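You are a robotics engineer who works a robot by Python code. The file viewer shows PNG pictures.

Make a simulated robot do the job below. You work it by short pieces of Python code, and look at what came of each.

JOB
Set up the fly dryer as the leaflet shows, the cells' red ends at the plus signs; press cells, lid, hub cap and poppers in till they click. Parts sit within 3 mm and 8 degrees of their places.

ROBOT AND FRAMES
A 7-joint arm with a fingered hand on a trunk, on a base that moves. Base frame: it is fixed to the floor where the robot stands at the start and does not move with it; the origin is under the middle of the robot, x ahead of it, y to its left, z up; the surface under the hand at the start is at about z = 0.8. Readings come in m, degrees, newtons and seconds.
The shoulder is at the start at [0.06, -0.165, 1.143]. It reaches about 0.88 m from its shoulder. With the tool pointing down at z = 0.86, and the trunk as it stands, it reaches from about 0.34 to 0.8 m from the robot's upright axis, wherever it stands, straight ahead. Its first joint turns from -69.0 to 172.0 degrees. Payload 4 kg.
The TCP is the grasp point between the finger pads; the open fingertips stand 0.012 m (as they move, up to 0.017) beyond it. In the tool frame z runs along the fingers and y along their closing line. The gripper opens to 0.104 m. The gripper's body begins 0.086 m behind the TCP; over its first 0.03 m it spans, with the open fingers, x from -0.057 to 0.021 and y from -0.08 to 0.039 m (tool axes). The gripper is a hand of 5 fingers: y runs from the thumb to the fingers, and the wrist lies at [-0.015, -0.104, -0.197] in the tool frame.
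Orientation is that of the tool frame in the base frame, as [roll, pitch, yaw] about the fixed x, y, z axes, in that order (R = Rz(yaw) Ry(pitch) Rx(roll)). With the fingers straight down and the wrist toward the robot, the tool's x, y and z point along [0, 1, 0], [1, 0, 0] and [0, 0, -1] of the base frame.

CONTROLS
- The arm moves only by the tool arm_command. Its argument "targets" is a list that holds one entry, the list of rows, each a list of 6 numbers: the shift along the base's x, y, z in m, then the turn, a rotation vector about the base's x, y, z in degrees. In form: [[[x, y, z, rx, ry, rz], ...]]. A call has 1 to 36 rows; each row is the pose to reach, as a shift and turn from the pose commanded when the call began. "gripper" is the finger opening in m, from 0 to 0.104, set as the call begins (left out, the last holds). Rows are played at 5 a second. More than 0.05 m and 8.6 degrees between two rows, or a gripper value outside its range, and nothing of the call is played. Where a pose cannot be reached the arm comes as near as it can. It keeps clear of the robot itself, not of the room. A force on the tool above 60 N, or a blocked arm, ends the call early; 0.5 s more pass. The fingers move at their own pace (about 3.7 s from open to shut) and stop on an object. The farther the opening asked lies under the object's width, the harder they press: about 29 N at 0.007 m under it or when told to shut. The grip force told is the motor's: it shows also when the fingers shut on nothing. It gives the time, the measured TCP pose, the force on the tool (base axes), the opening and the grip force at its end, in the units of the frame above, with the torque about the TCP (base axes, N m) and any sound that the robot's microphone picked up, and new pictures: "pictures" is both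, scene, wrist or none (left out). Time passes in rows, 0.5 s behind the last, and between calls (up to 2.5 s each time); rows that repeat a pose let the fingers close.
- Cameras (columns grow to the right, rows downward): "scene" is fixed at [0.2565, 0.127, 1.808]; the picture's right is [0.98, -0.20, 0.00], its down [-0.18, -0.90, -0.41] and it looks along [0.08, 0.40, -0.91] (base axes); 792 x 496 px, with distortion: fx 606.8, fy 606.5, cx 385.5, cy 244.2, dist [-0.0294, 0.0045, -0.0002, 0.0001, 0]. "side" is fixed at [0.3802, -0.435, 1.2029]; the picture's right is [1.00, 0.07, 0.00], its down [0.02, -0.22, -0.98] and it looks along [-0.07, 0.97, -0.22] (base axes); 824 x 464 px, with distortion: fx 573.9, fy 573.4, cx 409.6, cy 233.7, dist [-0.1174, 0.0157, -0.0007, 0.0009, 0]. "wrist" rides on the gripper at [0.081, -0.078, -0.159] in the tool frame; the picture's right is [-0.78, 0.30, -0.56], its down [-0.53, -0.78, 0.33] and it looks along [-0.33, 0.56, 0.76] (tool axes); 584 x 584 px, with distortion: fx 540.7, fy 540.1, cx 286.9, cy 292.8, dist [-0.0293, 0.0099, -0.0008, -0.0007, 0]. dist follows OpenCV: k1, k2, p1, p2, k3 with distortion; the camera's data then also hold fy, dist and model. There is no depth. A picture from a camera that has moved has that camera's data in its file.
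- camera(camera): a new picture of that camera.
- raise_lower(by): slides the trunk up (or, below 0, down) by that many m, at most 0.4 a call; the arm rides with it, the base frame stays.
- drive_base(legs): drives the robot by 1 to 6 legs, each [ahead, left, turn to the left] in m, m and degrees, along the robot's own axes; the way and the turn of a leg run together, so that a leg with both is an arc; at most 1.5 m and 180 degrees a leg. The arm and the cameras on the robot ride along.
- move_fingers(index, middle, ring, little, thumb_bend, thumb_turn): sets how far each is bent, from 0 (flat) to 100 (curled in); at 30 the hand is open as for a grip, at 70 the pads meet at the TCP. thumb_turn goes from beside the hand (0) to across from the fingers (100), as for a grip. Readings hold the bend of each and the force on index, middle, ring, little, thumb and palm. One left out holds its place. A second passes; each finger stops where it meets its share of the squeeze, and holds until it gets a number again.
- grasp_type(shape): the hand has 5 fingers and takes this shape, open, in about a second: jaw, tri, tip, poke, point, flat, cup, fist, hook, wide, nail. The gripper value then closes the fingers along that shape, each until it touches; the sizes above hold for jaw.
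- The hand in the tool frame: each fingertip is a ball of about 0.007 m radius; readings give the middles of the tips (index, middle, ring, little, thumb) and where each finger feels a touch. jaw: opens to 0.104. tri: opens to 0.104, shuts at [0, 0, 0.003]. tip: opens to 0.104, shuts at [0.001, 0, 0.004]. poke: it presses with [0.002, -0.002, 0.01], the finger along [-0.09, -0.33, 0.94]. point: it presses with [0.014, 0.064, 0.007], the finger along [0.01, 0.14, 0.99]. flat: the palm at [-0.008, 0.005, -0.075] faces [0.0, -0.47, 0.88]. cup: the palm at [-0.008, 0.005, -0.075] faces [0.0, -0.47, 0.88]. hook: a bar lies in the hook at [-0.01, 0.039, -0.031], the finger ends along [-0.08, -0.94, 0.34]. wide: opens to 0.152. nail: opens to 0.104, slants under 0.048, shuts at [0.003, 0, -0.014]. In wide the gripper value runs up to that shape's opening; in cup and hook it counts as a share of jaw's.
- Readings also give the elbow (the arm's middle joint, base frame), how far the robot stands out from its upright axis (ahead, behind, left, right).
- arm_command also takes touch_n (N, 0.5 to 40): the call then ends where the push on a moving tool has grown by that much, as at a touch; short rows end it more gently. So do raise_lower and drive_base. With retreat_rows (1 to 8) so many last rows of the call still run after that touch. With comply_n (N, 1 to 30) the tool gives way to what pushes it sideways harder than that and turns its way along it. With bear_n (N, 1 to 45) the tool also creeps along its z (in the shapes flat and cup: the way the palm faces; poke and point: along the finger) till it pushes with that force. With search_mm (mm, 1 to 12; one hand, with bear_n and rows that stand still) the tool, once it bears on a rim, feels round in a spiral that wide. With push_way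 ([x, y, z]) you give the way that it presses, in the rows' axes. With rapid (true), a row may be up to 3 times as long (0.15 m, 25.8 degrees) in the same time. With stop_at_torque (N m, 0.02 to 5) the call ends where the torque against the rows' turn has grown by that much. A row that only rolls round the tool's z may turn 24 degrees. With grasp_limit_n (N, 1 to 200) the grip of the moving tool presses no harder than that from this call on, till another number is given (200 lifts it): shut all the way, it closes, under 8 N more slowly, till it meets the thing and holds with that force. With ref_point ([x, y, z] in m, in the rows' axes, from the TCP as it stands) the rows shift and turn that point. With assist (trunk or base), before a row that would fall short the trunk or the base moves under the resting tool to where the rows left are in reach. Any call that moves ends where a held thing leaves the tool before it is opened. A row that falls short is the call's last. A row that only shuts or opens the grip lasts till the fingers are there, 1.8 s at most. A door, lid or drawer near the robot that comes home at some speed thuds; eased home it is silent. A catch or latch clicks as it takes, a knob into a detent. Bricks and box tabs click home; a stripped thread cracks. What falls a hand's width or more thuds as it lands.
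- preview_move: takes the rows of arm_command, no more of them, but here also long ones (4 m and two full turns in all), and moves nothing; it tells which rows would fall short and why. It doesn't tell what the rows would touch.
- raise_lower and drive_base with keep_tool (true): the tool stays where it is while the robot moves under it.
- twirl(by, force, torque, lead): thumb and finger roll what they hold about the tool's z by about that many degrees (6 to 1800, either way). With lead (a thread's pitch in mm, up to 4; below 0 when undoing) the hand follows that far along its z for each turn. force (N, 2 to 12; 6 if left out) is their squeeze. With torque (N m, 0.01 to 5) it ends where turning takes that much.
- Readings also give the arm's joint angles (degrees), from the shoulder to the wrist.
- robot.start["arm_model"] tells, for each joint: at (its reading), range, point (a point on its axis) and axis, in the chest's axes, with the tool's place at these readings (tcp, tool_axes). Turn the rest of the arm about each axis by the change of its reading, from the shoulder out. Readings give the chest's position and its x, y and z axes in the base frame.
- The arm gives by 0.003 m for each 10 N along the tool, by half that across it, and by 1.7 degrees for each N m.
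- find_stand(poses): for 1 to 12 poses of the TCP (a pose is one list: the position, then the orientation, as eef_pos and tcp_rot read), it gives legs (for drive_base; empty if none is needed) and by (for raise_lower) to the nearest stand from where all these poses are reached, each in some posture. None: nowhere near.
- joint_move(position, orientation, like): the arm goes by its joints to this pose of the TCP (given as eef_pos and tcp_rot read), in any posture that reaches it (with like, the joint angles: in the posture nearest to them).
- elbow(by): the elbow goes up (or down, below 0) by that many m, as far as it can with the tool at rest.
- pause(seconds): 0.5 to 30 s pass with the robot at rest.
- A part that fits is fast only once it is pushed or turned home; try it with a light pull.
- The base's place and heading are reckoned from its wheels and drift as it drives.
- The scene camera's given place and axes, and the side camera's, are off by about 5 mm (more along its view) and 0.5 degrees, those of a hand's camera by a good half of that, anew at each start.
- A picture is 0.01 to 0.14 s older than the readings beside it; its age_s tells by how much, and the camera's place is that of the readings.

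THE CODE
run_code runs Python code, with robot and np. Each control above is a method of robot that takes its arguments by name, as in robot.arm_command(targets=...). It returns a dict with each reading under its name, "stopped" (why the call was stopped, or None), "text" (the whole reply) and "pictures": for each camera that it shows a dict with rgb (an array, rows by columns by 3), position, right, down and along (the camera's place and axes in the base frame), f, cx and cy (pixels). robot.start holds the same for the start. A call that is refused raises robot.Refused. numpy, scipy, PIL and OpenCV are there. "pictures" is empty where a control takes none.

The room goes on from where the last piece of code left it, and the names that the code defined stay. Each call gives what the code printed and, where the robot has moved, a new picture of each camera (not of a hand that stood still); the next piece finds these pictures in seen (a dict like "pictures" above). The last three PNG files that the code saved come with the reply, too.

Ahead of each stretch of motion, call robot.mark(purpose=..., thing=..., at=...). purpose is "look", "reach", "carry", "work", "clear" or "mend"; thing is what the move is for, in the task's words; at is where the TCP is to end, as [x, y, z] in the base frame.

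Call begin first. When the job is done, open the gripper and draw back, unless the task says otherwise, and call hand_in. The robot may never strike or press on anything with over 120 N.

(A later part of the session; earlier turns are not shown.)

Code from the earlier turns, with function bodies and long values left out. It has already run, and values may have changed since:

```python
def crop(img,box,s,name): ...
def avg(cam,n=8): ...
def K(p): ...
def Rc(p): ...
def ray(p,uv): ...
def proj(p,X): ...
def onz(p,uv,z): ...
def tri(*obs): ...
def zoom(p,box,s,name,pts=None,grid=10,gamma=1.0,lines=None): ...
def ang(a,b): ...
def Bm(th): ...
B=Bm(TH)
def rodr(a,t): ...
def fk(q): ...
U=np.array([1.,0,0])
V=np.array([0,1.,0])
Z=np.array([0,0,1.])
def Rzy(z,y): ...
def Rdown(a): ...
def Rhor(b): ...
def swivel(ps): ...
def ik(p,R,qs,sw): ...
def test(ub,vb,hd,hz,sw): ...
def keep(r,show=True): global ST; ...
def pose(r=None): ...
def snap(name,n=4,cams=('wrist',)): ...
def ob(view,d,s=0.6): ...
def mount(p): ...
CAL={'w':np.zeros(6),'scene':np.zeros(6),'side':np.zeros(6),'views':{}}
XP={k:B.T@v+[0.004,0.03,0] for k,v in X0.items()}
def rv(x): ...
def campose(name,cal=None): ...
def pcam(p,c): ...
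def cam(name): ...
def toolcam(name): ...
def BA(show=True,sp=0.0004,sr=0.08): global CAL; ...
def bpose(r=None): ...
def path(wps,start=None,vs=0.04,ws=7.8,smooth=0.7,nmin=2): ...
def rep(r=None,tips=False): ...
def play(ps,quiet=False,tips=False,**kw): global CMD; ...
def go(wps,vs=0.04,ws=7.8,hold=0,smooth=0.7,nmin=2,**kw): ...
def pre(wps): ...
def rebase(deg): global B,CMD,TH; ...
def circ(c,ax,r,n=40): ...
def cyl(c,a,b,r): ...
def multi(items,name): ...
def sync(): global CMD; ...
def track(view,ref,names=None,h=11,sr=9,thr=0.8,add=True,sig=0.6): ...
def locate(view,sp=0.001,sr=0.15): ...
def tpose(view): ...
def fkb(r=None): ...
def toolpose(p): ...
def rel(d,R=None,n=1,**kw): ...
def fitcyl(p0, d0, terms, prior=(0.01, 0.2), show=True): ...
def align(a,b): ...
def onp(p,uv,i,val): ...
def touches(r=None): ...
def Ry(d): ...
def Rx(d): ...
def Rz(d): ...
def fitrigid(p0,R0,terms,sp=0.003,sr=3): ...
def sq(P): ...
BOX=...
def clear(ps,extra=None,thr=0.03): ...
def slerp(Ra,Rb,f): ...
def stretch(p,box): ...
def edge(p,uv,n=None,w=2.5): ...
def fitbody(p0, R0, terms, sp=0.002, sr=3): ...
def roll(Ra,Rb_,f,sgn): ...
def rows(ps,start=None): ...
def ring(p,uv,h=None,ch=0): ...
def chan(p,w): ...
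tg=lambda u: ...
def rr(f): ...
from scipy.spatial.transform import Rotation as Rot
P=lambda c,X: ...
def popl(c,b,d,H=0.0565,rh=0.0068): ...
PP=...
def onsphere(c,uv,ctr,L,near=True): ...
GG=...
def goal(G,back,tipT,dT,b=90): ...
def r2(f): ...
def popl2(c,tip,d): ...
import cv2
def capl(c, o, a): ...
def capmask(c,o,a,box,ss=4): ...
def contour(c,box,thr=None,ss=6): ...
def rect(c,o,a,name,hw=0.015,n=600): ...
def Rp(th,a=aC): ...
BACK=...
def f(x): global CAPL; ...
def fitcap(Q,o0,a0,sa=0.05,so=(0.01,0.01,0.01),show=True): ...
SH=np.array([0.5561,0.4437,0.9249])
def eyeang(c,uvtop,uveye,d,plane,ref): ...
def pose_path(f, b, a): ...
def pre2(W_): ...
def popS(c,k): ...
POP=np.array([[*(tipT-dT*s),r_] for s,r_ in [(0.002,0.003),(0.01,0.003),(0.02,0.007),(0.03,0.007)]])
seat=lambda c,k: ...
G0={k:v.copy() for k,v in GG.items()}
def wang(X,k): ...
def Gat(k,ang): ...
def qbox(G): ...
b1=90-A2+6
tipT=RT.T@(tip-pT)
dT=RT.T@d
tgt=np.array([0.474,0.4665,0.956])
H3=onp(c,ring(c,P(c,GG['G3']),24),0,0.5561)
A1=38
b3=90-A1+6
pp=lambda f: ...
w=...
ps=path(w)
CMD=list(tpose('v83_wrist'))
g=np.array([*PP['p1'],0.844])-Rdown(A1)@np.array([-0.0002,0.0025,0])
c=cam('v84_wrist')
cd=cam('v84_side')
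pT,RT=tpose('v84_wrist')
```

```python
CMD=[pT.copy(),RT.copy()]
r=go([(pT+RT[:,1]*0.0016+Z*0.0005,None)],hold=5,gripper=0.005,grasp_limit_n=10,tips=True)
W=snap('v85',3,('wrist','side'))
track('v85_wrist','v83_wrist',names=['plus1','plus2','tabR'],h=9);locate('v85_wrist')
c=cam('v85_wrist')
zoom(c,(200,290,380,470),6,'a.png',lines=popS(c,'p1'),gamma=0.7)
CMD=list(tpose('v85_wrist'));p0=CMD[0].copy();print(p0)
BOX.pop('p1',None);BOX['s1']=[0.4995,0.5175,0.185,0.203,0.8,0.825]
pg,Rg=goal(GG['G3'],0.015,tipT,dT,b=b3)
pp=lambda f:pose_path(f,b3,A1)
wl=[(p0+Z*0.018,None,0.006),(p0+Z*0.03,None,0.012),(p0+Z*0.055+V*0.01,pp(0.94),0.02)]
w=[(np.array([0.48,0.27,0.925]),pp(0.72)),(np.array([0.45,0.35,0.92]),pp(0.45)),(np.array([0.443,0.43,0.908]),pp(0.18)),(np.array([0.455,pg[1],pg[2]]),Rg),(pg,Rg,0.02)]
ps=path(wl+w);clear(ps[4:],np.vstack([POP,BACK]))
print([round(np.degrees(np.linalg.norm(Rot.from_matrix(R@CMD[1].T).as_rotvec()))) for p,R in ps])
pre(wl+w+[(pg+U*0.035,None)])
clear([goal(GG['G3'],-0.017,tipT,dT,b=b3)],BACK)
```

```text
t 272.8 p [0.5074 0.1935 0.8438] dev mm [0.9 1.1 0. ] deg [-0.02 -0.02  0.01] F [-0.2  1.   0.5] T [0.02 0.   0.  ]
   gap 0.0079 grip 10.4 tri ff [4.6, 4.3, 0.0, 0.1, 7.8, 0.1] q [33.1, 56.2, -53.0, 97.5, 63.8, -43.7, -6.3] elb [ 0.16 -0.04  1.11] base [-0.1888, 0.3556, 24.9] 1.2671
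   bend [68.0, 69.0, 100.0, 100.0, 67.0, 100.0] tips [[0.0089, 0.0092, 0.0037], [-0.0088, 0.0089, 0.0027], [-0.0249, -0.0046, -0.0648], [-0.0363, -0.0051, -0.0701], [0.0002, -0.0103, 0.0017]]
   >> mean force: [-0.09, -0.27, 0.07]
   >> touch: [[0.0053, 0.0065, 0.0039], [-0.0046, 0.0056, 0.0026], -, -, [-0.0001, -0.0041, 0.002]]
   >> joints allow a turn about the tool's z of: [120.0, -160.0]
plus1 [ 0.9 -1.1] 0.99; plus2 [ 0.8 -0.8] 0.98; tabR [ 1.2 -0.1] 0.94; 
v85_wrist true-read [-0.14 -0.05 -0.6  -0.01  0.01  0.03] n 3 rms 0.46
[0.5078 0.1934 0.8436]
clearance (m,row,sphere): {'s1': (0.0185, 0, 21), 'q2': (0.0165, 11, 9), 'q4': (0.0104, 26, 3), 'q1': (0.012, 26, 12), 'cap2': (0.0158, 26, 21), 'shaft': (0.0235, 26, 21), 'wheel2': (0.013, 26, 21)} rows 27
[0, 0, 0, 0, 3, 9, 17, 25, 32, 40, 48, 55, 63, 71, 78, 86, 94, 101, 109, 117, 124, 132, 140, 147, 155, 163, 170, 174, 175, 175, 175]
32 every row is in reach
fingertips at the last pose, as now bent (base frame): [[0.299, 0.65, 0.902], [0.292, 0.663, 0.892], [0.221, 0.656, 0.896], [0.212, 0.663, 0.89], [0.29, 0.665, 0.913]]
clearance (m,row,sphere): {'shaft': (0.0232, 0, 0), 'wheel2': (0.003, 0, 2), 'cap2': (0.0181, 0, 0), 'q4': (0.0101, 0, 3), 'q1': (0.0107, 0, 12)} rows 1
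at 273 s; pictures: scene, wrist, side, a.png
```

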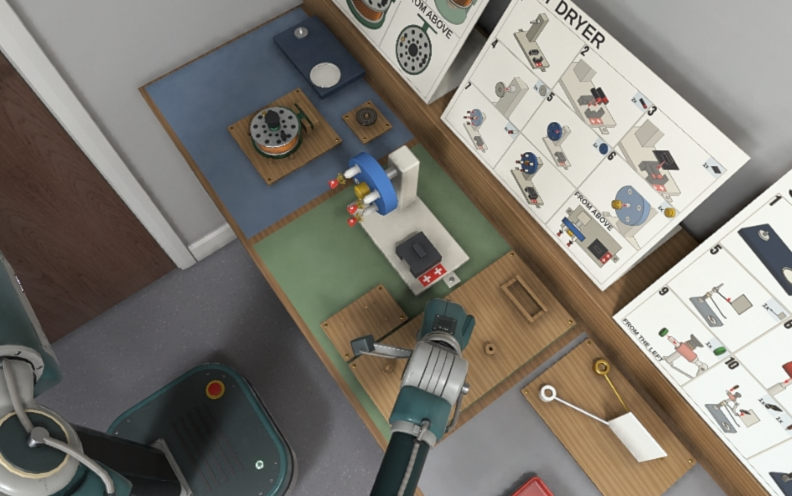

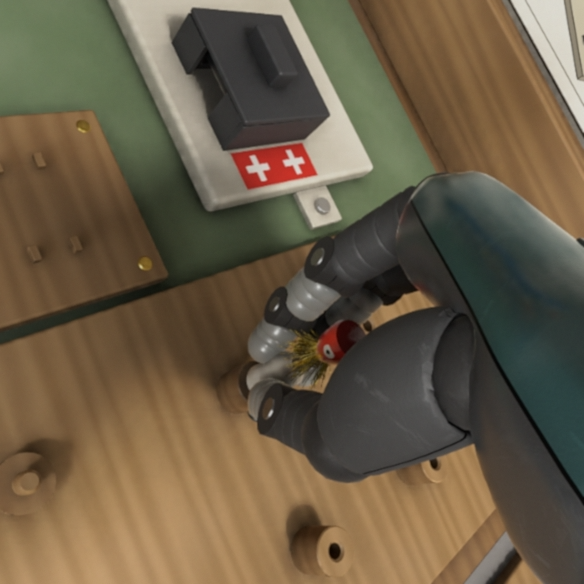

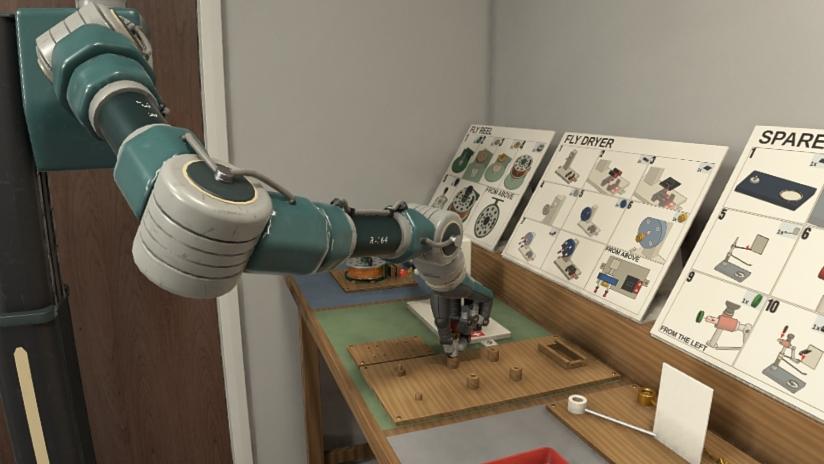

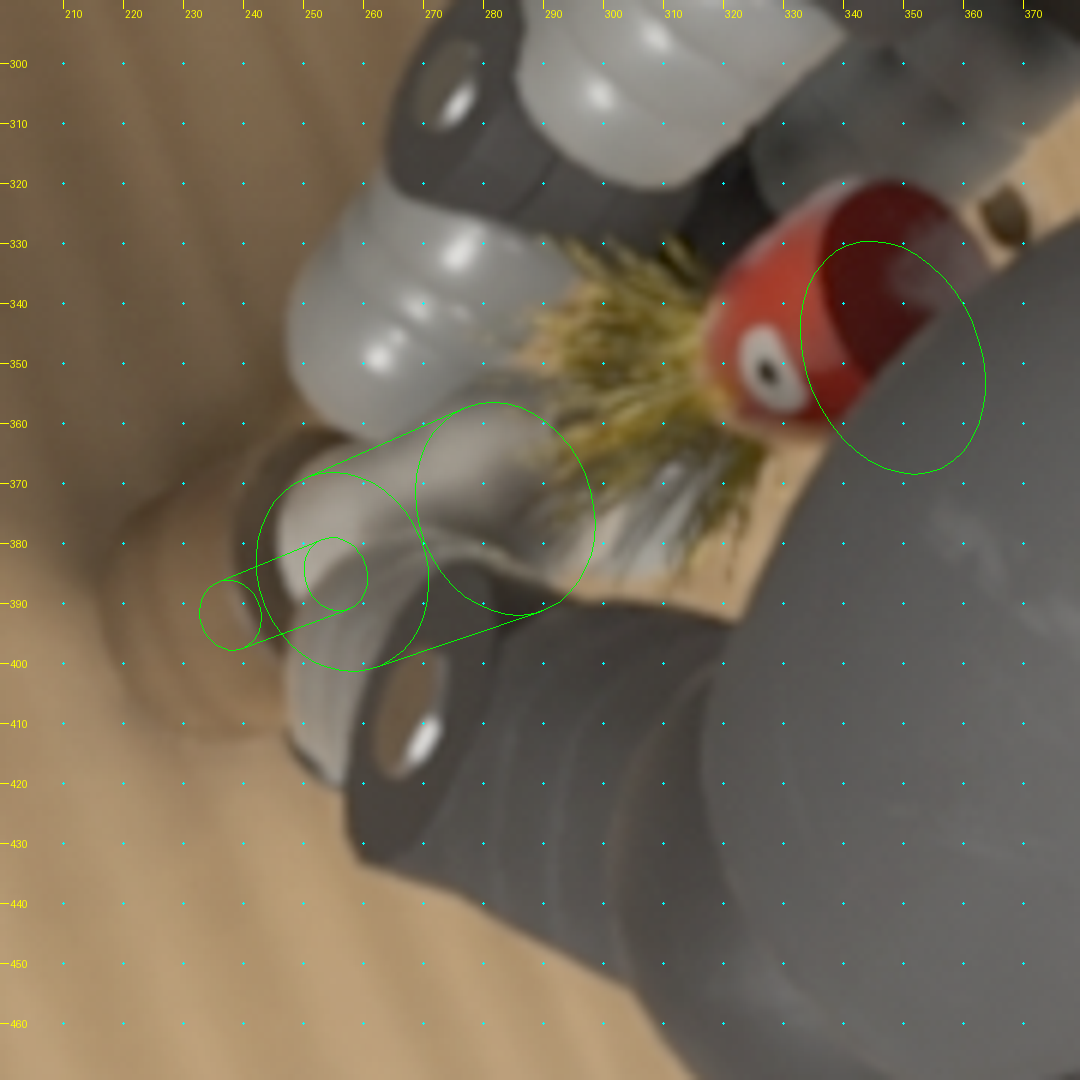

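```python
w=[(np.array([0.472,0.27,0.922]),pp(0.72)),(np.array([0.438,0.35,0.918]),pp(0.45)),(np.array([0.436,0.43,0.908]),pp(0.18)),(np.array([0.452,pg[1],pg[2]]),Rg),(pg,Rg,0.02)]
clear(path(wl+w)[4:],np.vstack([POP,BACK]));pre(wl+w)
robot.mark(purpose='carry',thing='popper',at=(B@goal(GG['G3'],-0.015,tipT,dT,b=b3)[0]).tolist())
r=go(wl+w,hold=1,tips=True)
W=snap('v86',6,('wrist','side','scene'))
c=cam('v86_wrist');cd=cam('v86_side');cs=cam('v86_scene');pT,RT=tpose('v86_wrist')
tip=pT+RT@tipT;d=RT@dT
zoom(c,(180,290,380,450),6,'a.png',gamma=0.7,pts=[P(c,GG['G3'])])
zoom(cd,(365,230,435,285),16,'b.png',gamma=0.8,grid=5,lines=popl2(cd,tip,d))
zoom(cs,(305,165,375,220),16,'c.png',gamma=0.8,grid=5,lines=popl2(cs,tip,d))
```

```text
clearance (m,row,sphere): {'s1': (0.0188, 0, 21), 'q2': (0.0243, 10, 9), 'q4': (0.0104, 26, 3), 'q1': (0.012, 26, 12), 'cap2': (0.0158, 26, 21), 'shaft': (0.0235, 26, 21), 'wheel2': (0.013, 26, 21)} rows 27
31 every row is in reach
fingertips at the last pose, as now bent (base frame): [[0.267, 0.635, 0.902], [0.26, 0.649, 0.892], [0.19, 0.641, 0.896], [0.18, 0.648, 0.89], [0.259, 0.65, 0.913]]
t 279.7 p [0.5084 0.473  0.9038] dev mm [ 0.  -1.6  0. ] deg [0.31 0.13 0.03] F [-0.6  0.3  0.7] T [0.01 0.   0.01]
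   gap 0.0076 grip 9.5 tri ff [4.4, 3.3, 0.1, 0.1, 7.3, 0.0] q [65.4, -0.7, -114.8, 89.2, 16.4, -103.9, -90.4] elb [0.35 0.26 1.12] base [-0.1888, 0.3556, 24.9] 1.2682
   bend [70.0, 69.0, 100.0, 100.0, 67.0, 100.0] tips [[0.0087, 0.0088, 0.0025], [-0.0088, 0.0089, 0.0027], [-0.0253, -0.0043, -0.0652], [-0.0363, -0.0051, -0.0701], [0.0002, -0.0103, 0.0017]]
   >> touch: [[0.0046, 0.0065, 0.0036], [-0.0049, 0.0066, 0.0031], -, -, [-0.0003, -0.0048, 0.0013]]
   >> joints allow a turn about the tool's z of: [270.0, -50.0]
at 280 s; pictures: scene, wrist, side, a.png, b.png, c.png
```

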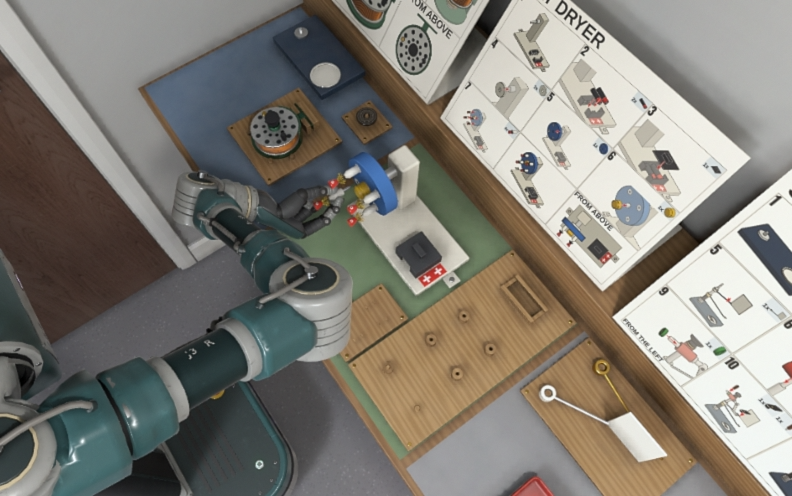

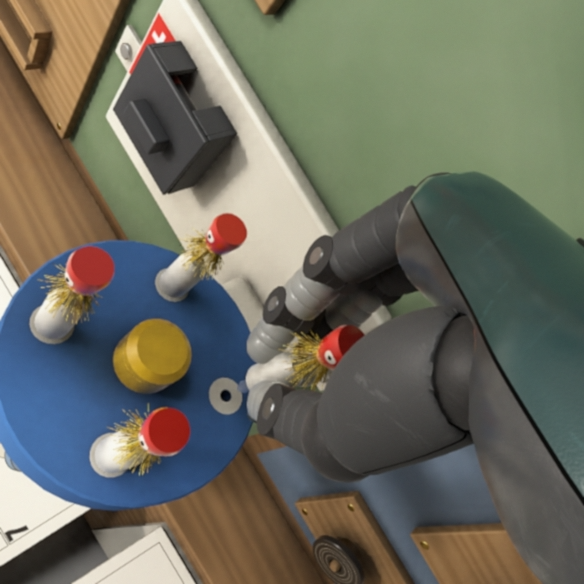

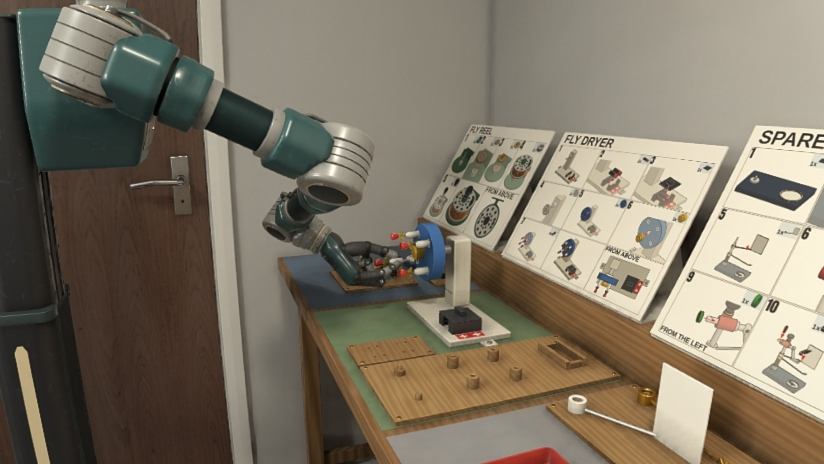

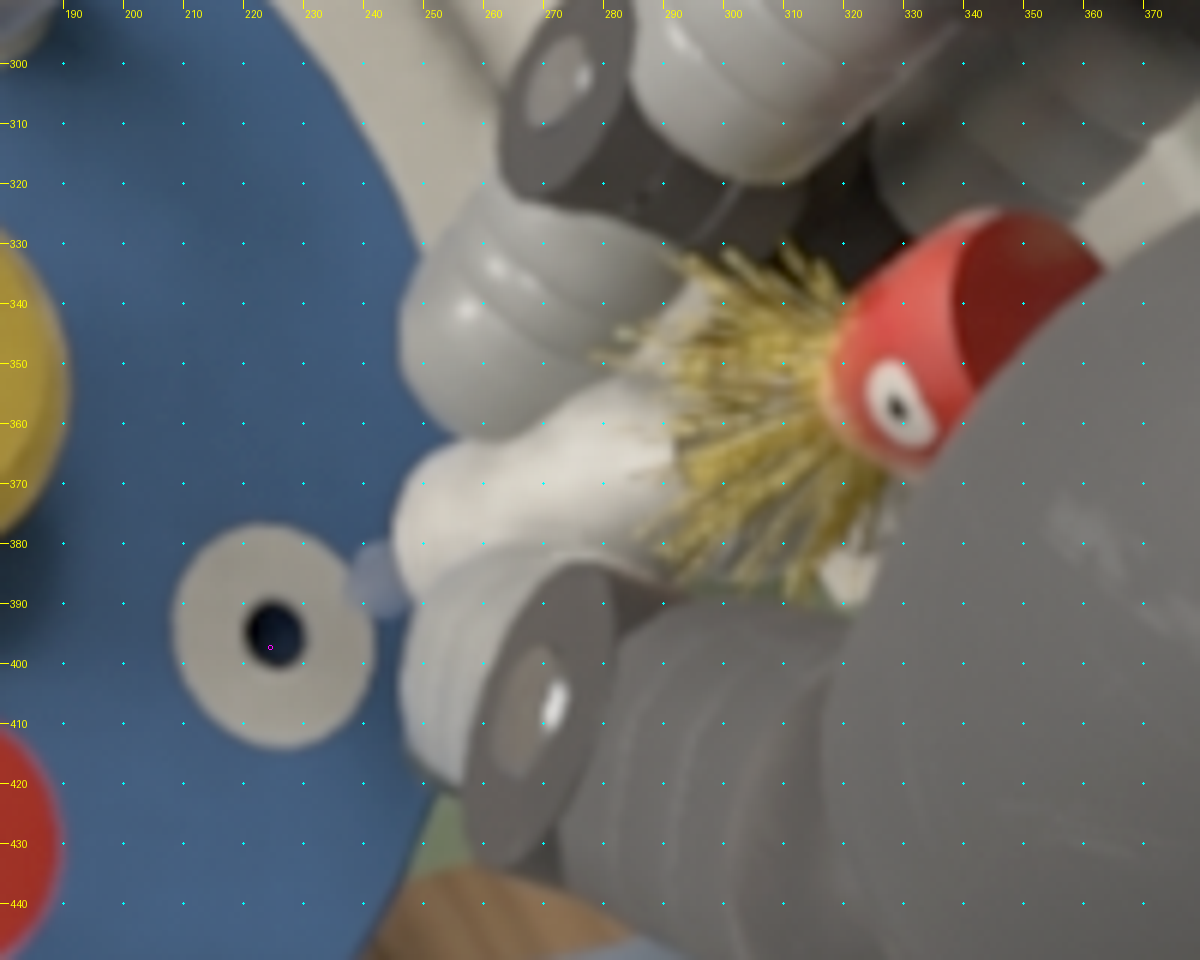

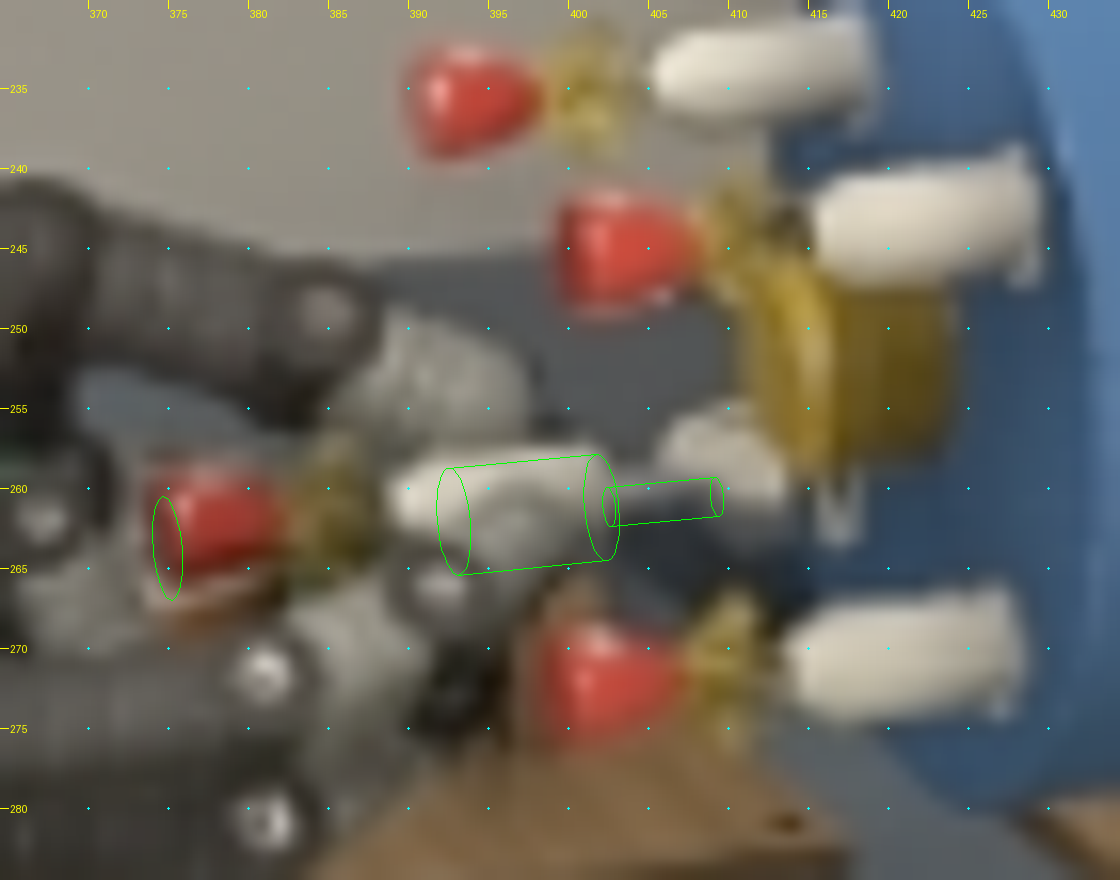

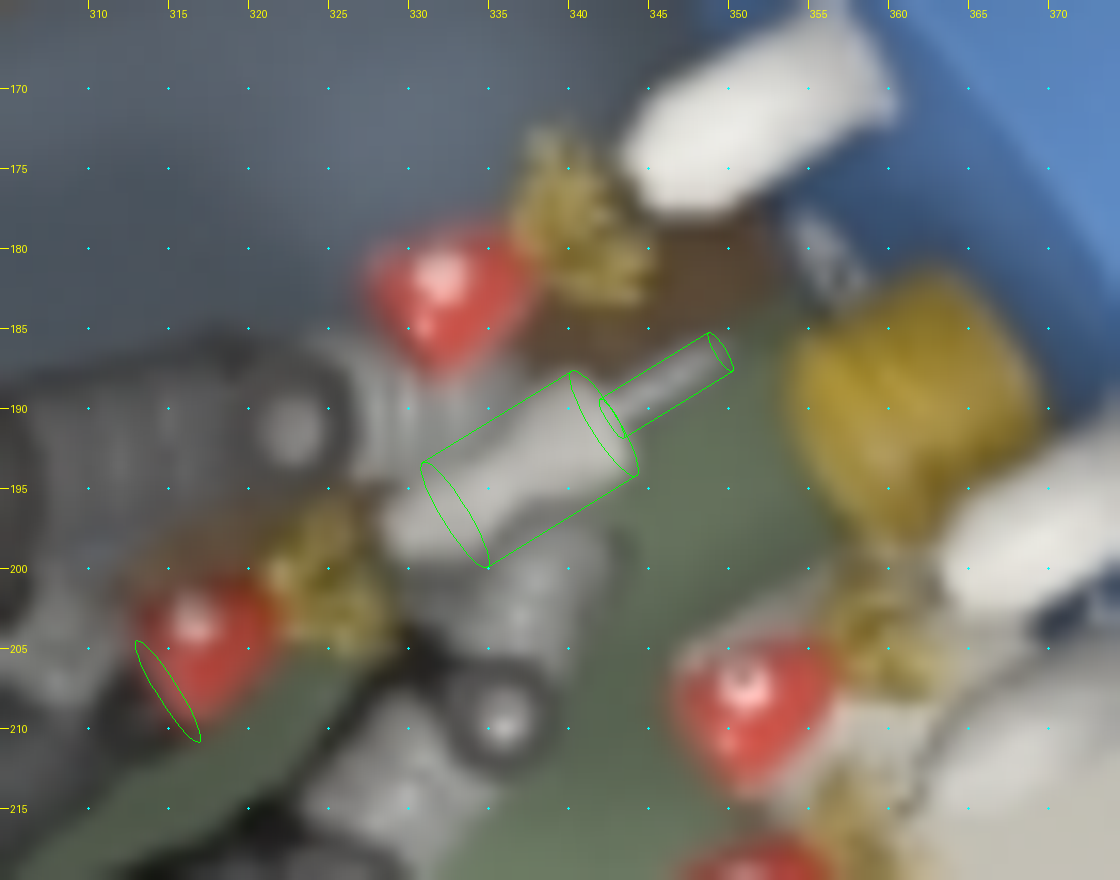

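```python
XP['G3']=GG['G3'].copy()
ob('v86_wrist',{'G3':(225.2,395.3)},0.25);track('v86_wrist','v64_wrist',names=['tabR'],h=8)
locate('v86_wrist');c=cam('v86_wrist');pT,RT=tpose('v86_wrist');print(pT)
H3=onp(c,(225.2,395.3),0,0.5561);print(H3,wang(H3,'G3'),P(cs,H3),P(cd,H3))
tip,e=tri((c,(240.9,388.0)),(cd,(409.6,260.2)),(cs,(349.7,186.2)));print(tip,e)
hd,e=tri((c,(353.7,343.6)),(cd,(374.6,262.5)),(cs,(314.2,206.7)));print(hd,e,np.linalg.norm(hd-tip))
d=(tip-hd)/np.linalg.norm(hd-tip);print(d,RT.T@(tip-pT),RT.T@d)
tc=toolcam('v86_wrist');print(onz(tc,(240.9,388.0),0.0326),onz(tc,(241.7,390.0),0.0326))
zoom(c,(95,305,375,485),4,'a.png',gamma=0.7,lines=popl2(c,tip,d)+capl(c,SH,U)+seat(c,'G1'),grid=0)
zoom(cd,(365,245,425,280),18,'b.png',gamma=0.8,grid=0,lines=popl2(cd,tip,d))
zoom(cs,(305,170,365,215),18,'c.png',gamma=0.8,grid=0,lines=popl2(cs,tip,d))
```

```text
tabR [ 0.1 -0.6] 0.92; 
v86_wrist true-read [ 0.04  0.63  0.76  0.04  0.02 -0.04] n 2 rms 0.17
[0.5089 0.4748 0.9044]
[0.5561 0.4731 0.9012] (np.float64(6.19), np.float64(0.0378)) [356.9081 181.7099] [416.6601 259.6983]
[0.5411 0.4729 0.9017] [0.2, 0.1, 0.2]
[0.4701 0.4747 0.903 ] [0.4, 0.3, 0.5] 0.07102281610705509
[ 0.9995 -0.0256 -0.0186] [-0.0004  0.0025  0.0323] [-0.006   0.0049  1.    ]
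[-0.0006  0.0024  0.0326] [-0.0012  0.0018  0.0326]
at 280 s; pictures: a.png, b.png, c.png
```

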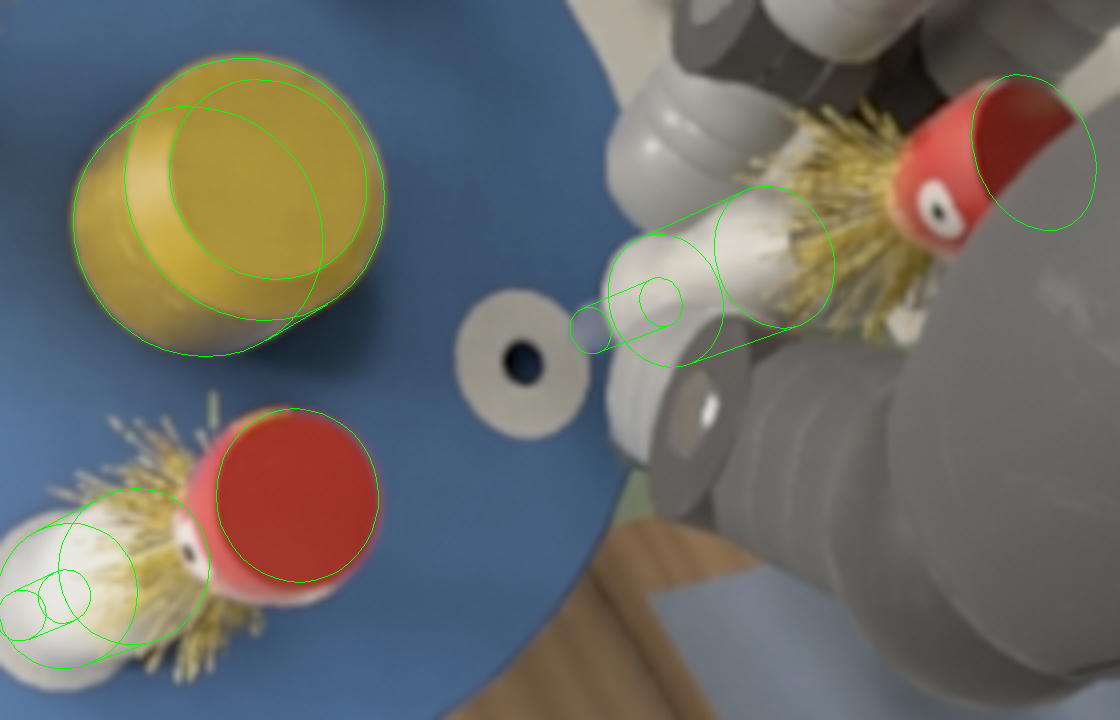

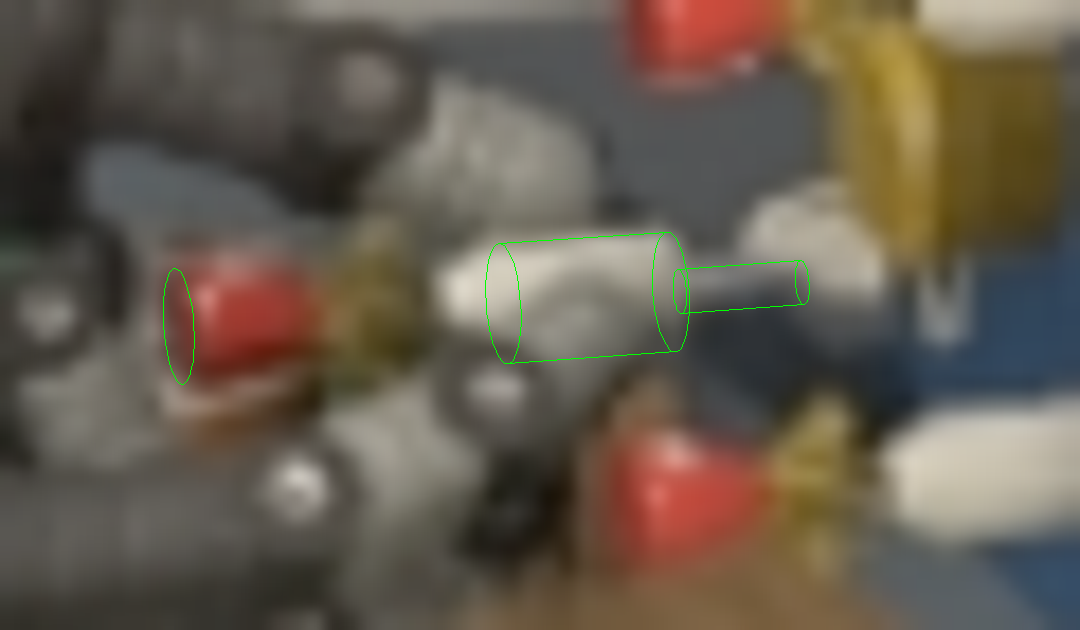

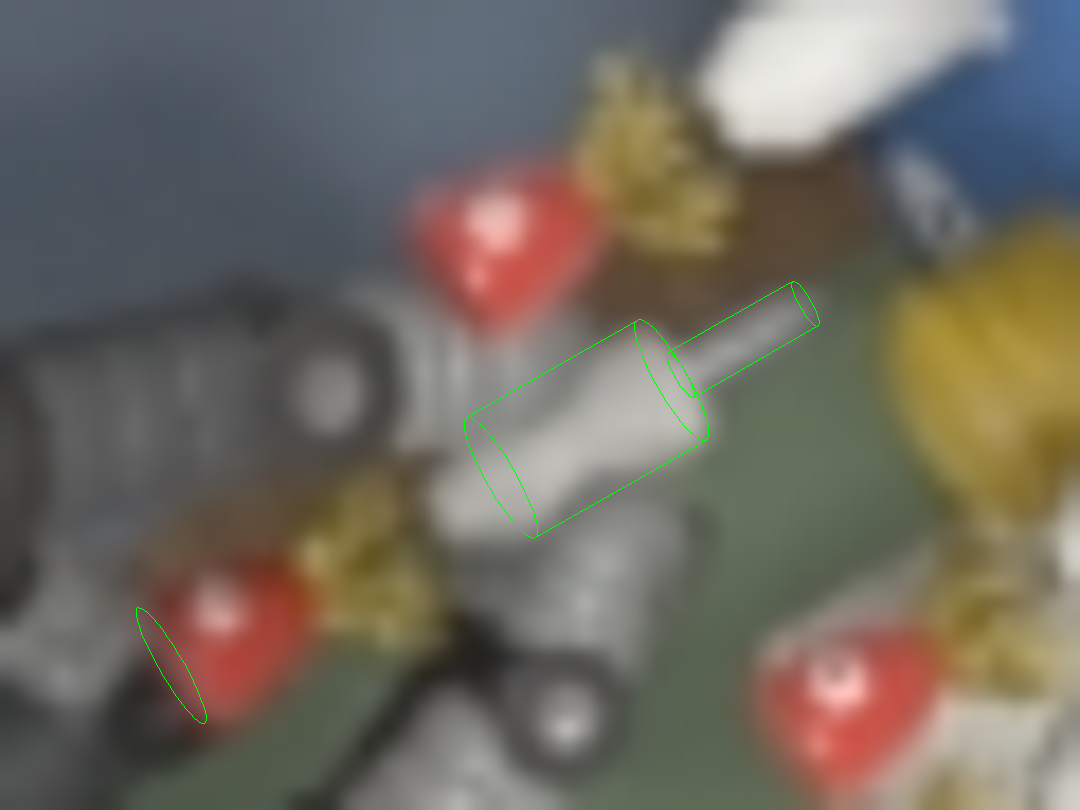

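```python
GG['G3']=H3.copy()
tipT=RT.T@(tip-pT);dT=RT.T@d
CMD=[pT.copy(),RT.copy()]
p1_,R1_=goal(GG['G3'],0.006,tipT,dT,b=b3);p2_,_=goal(GG['G3'],-0.0125,tipT,dT,b=b3)
r=go([(p1_,R1_,0.005),(p2_,R1_,0.003)],touch_n=3,tips=True)
W=snap('v87',3,('wrist','side'))
track('v87_wrist','v86_wrist',names=['tabR'],h=8);locate('v87_wrist');pT,RT=tpose('v87_wrist');print(pT,pT+RT@tipT)
if not ST['stopped'] and np.linalg.norm(ST['contact_force'])<2.5:
    CMD=[pT.copy(),RT.copy()]
    p3_,R3_=goal(G0['G3']-[0,0.0002,0],-0.014,tipT,dT,b=b3-5)
    robot.mark(purpose='work',thing='wheel',at=(B@p3_).tolist())
    r=go([(p3_,R3_,0.002)],touch_n=3,tips=True)
W=snap('v88',4,('wrist','side','scene'))
track('v88_wrist','v86_wrist',names=['tabR'],h=8);locate('v88_wrist');pT,RT=tpose('v88_wrist');print(pT,pT+RT@tipT)
c=cam('v88_wrist');cd=cam('v88_side');cs=cam('v88_scene')
for k in GG: GG[k]=Gat(k,0)
allL=lambda c: sum([seat(c,k) for k in GG],[])+capl(c,SH,U)
zoom(c,(20,160,380,520),3,'a.png',gamma=0.8,lines=allL(c),grid=0)
zoom(cd,(380,220,445,285),16,'b.png',gamma=0.8,grid=0,lines=allL(cd))
```

```text
t 282.2 p [0.5357 0.4737 0.904 ] dev mm [-0.6 -0.4  0.7] deg [-0.4  -0.17 -0.23] F [-0.5  0.7 -1.5] T [0.02 0.04 0.01]
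   gap 0.0077 grip 9.5 tri ff [4.3, 5.2, 0.0, 0.0, 6.1, 0.0] q [66.4, -0.7, -115.3, 85.5, 15.5, -99.7, -92.1] elb [0.35 0.26 1.13] base [-0.1888, 0.3556, 24.9] 1.2681
   bend [69.0, 69.0, 100.0, 100.0, 67.0, 100.0] tips [[0.0084, 0.009, 0.0033], [-0.0088, 0.0089, 0.0027], [-0.0253, -0.0043, -0.0652], [-0.0363, -0.0051, -0.0701], [0.0002, -0.0103, 0.0017]]
   >> touch: [[0.0049, 0.0054, 0.0036], [-0.0056, 0.0054, 0.0056], -, -, [0.0002, -0.0049, 0.002]]
   >> joints allow a turn about the tool's z of: [260.0, -60.0]

Traceback (most recent call last):
  File "code158", line 7, in <module>
    track('v87_wrist','v86_wrist',names=['tabR'],h=8);locate('v87_wrist');pT,RT=tpose('v87_wrist');print(pT,pT+RT@tipT)
                                                      ~~~~~~^^^^^^^^^^^^^
  File "code18", line 27, in locate
    r=least_squares(f,np.zeros(6),x_scale=0.001,loss='soft_l1');f(r.x);print(view,'true-read',np.round(r.x*[1e3,1e3,1e3,57.3,57.3,57.3],2),'n',len(L),'rms %.2f'%np.sqrt(np.mean(r.fun[:-6]**2)))
  File "code18", line 26, in f
    CAL['views'][view]=d;c,R=campose(view);return np.r_[((pcam(VIEWS[view],(X-c)@R.T)-uv)/s[:,None]).ravel(),d/([sp]*3+[np.radians(sr)]*3)]
                                                                            ~^~
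ValueError: operands could not be broadcast together with shapes (0,) (3,)
at 282 s; pictures: scene, wrist, side
```

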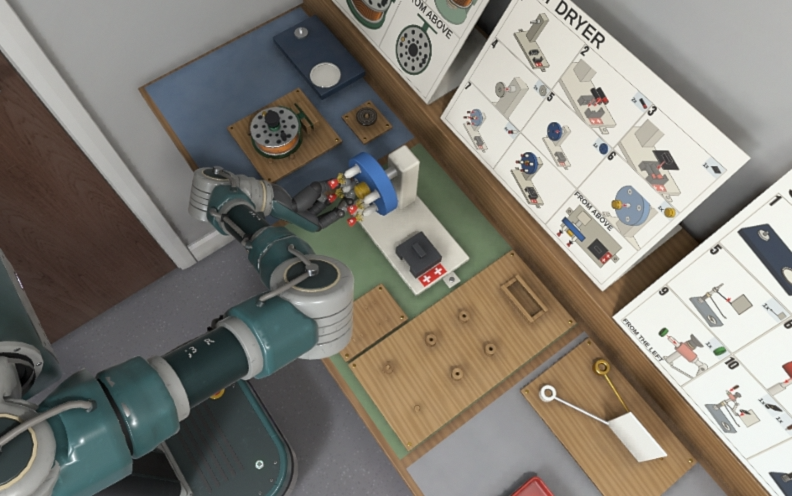

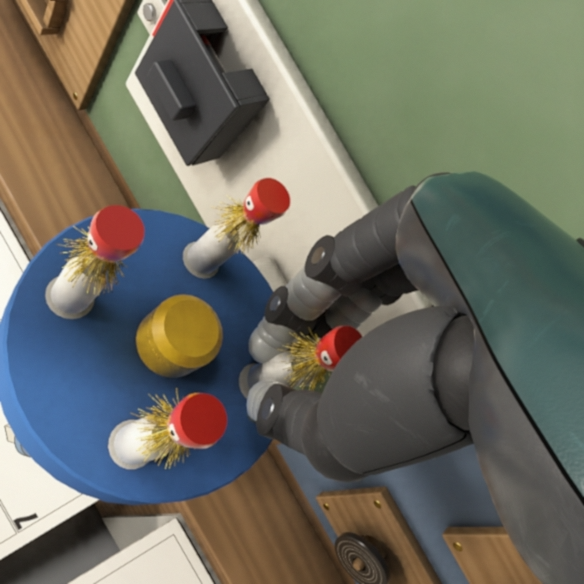

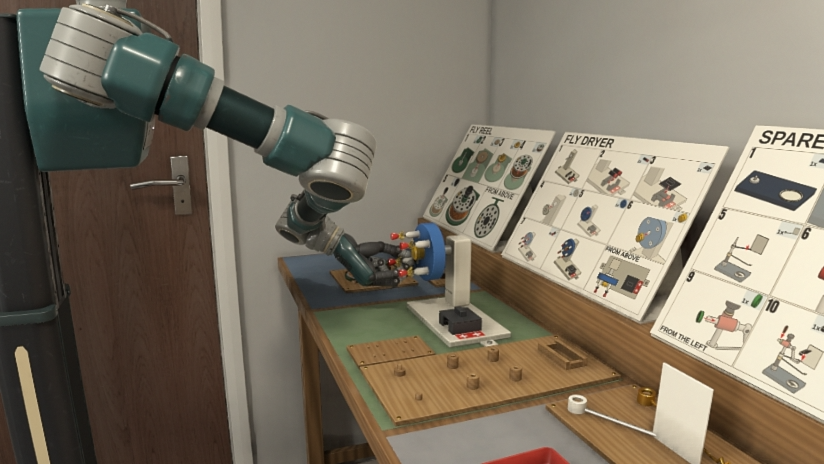

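```python
def ycen(c,thr=50):
    q=P(c,SH-U*0.009).astype(int);return contour(c,(q[0]-60,q[1]-60,q[0]+60,q[1]+60),thr)
def loccap(v):
    CAL['views'][v]=np.zeros(6);c=cam(v)
    o,a=fitcap([(c,ycen(c))],SHc,U,sa=0.0005,so=(0.0002,0.01,0.01),show=False)
    ob(v,{'capc':P(c,o-U*0.009)},0.2);locate(v);return tpose(v)
c86=cam('v86_wrist');SHc,_=fitcap([(c86,ycen(c86))],SH,U,sa=0.0005,so=(0.0002,0.01,0.01));print(SHc);XP['capc']=SHc-U*0.009
def redc(c,X,h=34):
    q=P(c,X).astype(int);I=c['rgb'].astype(float)[q[1]-h:q[1]+h,q[0]-h:q[0]+h]
    m=((I[...,0]-I[...,1])>45).astype(np.uint8);cs_,_=cv2.findContours(m,cv2.RETR_EXTERNAL,cv2.CHAIN_APPROX_NONE)
    M=cv2.moments(cv2.convexHull(max(cs_,key=cv2.contourArea)));return np.array([M['m10'],M['m01']])/M['m00']+q-h
def wheelang(v,guess,h=36):
    c=cam(v);A=[onp(c,redc(c,Gat(k,guess)-U*0.052,h),0,0.5041) for k in ('G1','G4')];dd=A[0]-A[1]
    return np.degrees(np.arctan2(dd[2],dd[1]))-45,np.linalg.norm(dd)
print(wheelang('v86_wrist',6))
pT,RT=loccap('v87_wrist');print(pT,pT+RT@tipT,wheelang('v87_wrist',6))
CMD=[pT.copy(),RT.copy()]
a_now=wheelang('v87_wrist',6)[0]-wheelang('v86_wrist',6)[0]+6.2
dG=Gat('G3',0)-Gat('G3',a_now);print(a_now,dG)
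tipW=pT+RT@tipT
R3_=Rx(-5)@RT;p3_=tipW+dG+U*0.0015-R3_@tipT
robot.mark(purpose='work',thing='wheel',at=(B@p3_).tolist())
r=go([(p3_,R3_,0.002)],touch_n=3,tips=True)
W=snap('v88',4,('wrist','side','scene'))
pT,RT=loccap('v88_wrist');print(pT,pT+RT@tipT,wheelang('v88_wrist',1))
c=cam('v88_wrist');cd=cam('v88_side');cs=cam('v88_scene')
for k in GG: GG[k]=Gat(k,0)
allL=lambda c: sum([seat(c,k) for k in GG],[])+capl(c,SH,U)
zoom(c,(20,160,380,520),3,'a.png',gamma=0.8,lines=allL(c),grid=0)
zoom(cd,(380,220,445,285),16,'b.png',gamma=0.8,grid=0,lines=allL(cd))
```

```text
rms 1.9783007167955153 [-0.9259]
[0.5561 0.4433 0.9247]
(np.float64(5.4781110448304275), np.float64(0.07543675188791452))
v87_wrist true-read [-0.24  0.04 -0.5   0.01  0.   -0.  ] n 1 rms 0.02
[0.5355 0.4742 0.9035] [0.5678 0.473  0.9015] (np.float64(5.994053510885529), np.float64(0.07542899673183838))
6.715942466055101 [ 0.     -0.003  -0.0033]
t 283.5 p [0.5374 0.4721 0.8995] dev mm [ 0.3  0.7 -0.6] deg [ 0.42 -0.06  0.17] F [ 0.1 -0.   0.7] T [ 0.01 -0.    0.03]
   gap 0.0079 grip 10.4 tri ff [5.0, 4.3, 0.1, 0.1, 6.0, 0.0] q [64.1, -1.0, -114.1, 83.1, 12.9, -101.6, -97.3] elb [0.34 0.26 1.11] base [-0.1888, 0.3556, 24.9] 1.268
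   bend [69.0, 69.0, 100.0, 100.0, 67.0, 100.0] tips [[0.0082, 0.0082, 0.004], [-0.0088, 0.0089, 0.0027], [-0.0253, -0.0043, -0.0652], [-0.0363, -0.0051, -0.0701], [0.0002, -0.0111, 0.0013]]
   >> touch: [[0.0044, 0.0048, 0.0036], [-0.0057, 0.0057, 0.0042], -, -, [0.0008, -0.0051, 0.0016]]
   >> joints allow a turn about the tool's z of: [120.0, -50.0]
v88_wrist true-read [ 0.03 -0.31  0.11  0.   -0.   -0.  ] n 1 rms 0.02
[0.5379 0.4717 0.8999] [0.5702 0.4704 0.898 ] (np.float64(1.5547826186960805), np.float64(0.07447959367176822))
at 283 s; pictures: scene, wrist, side, a.png, b.png
```

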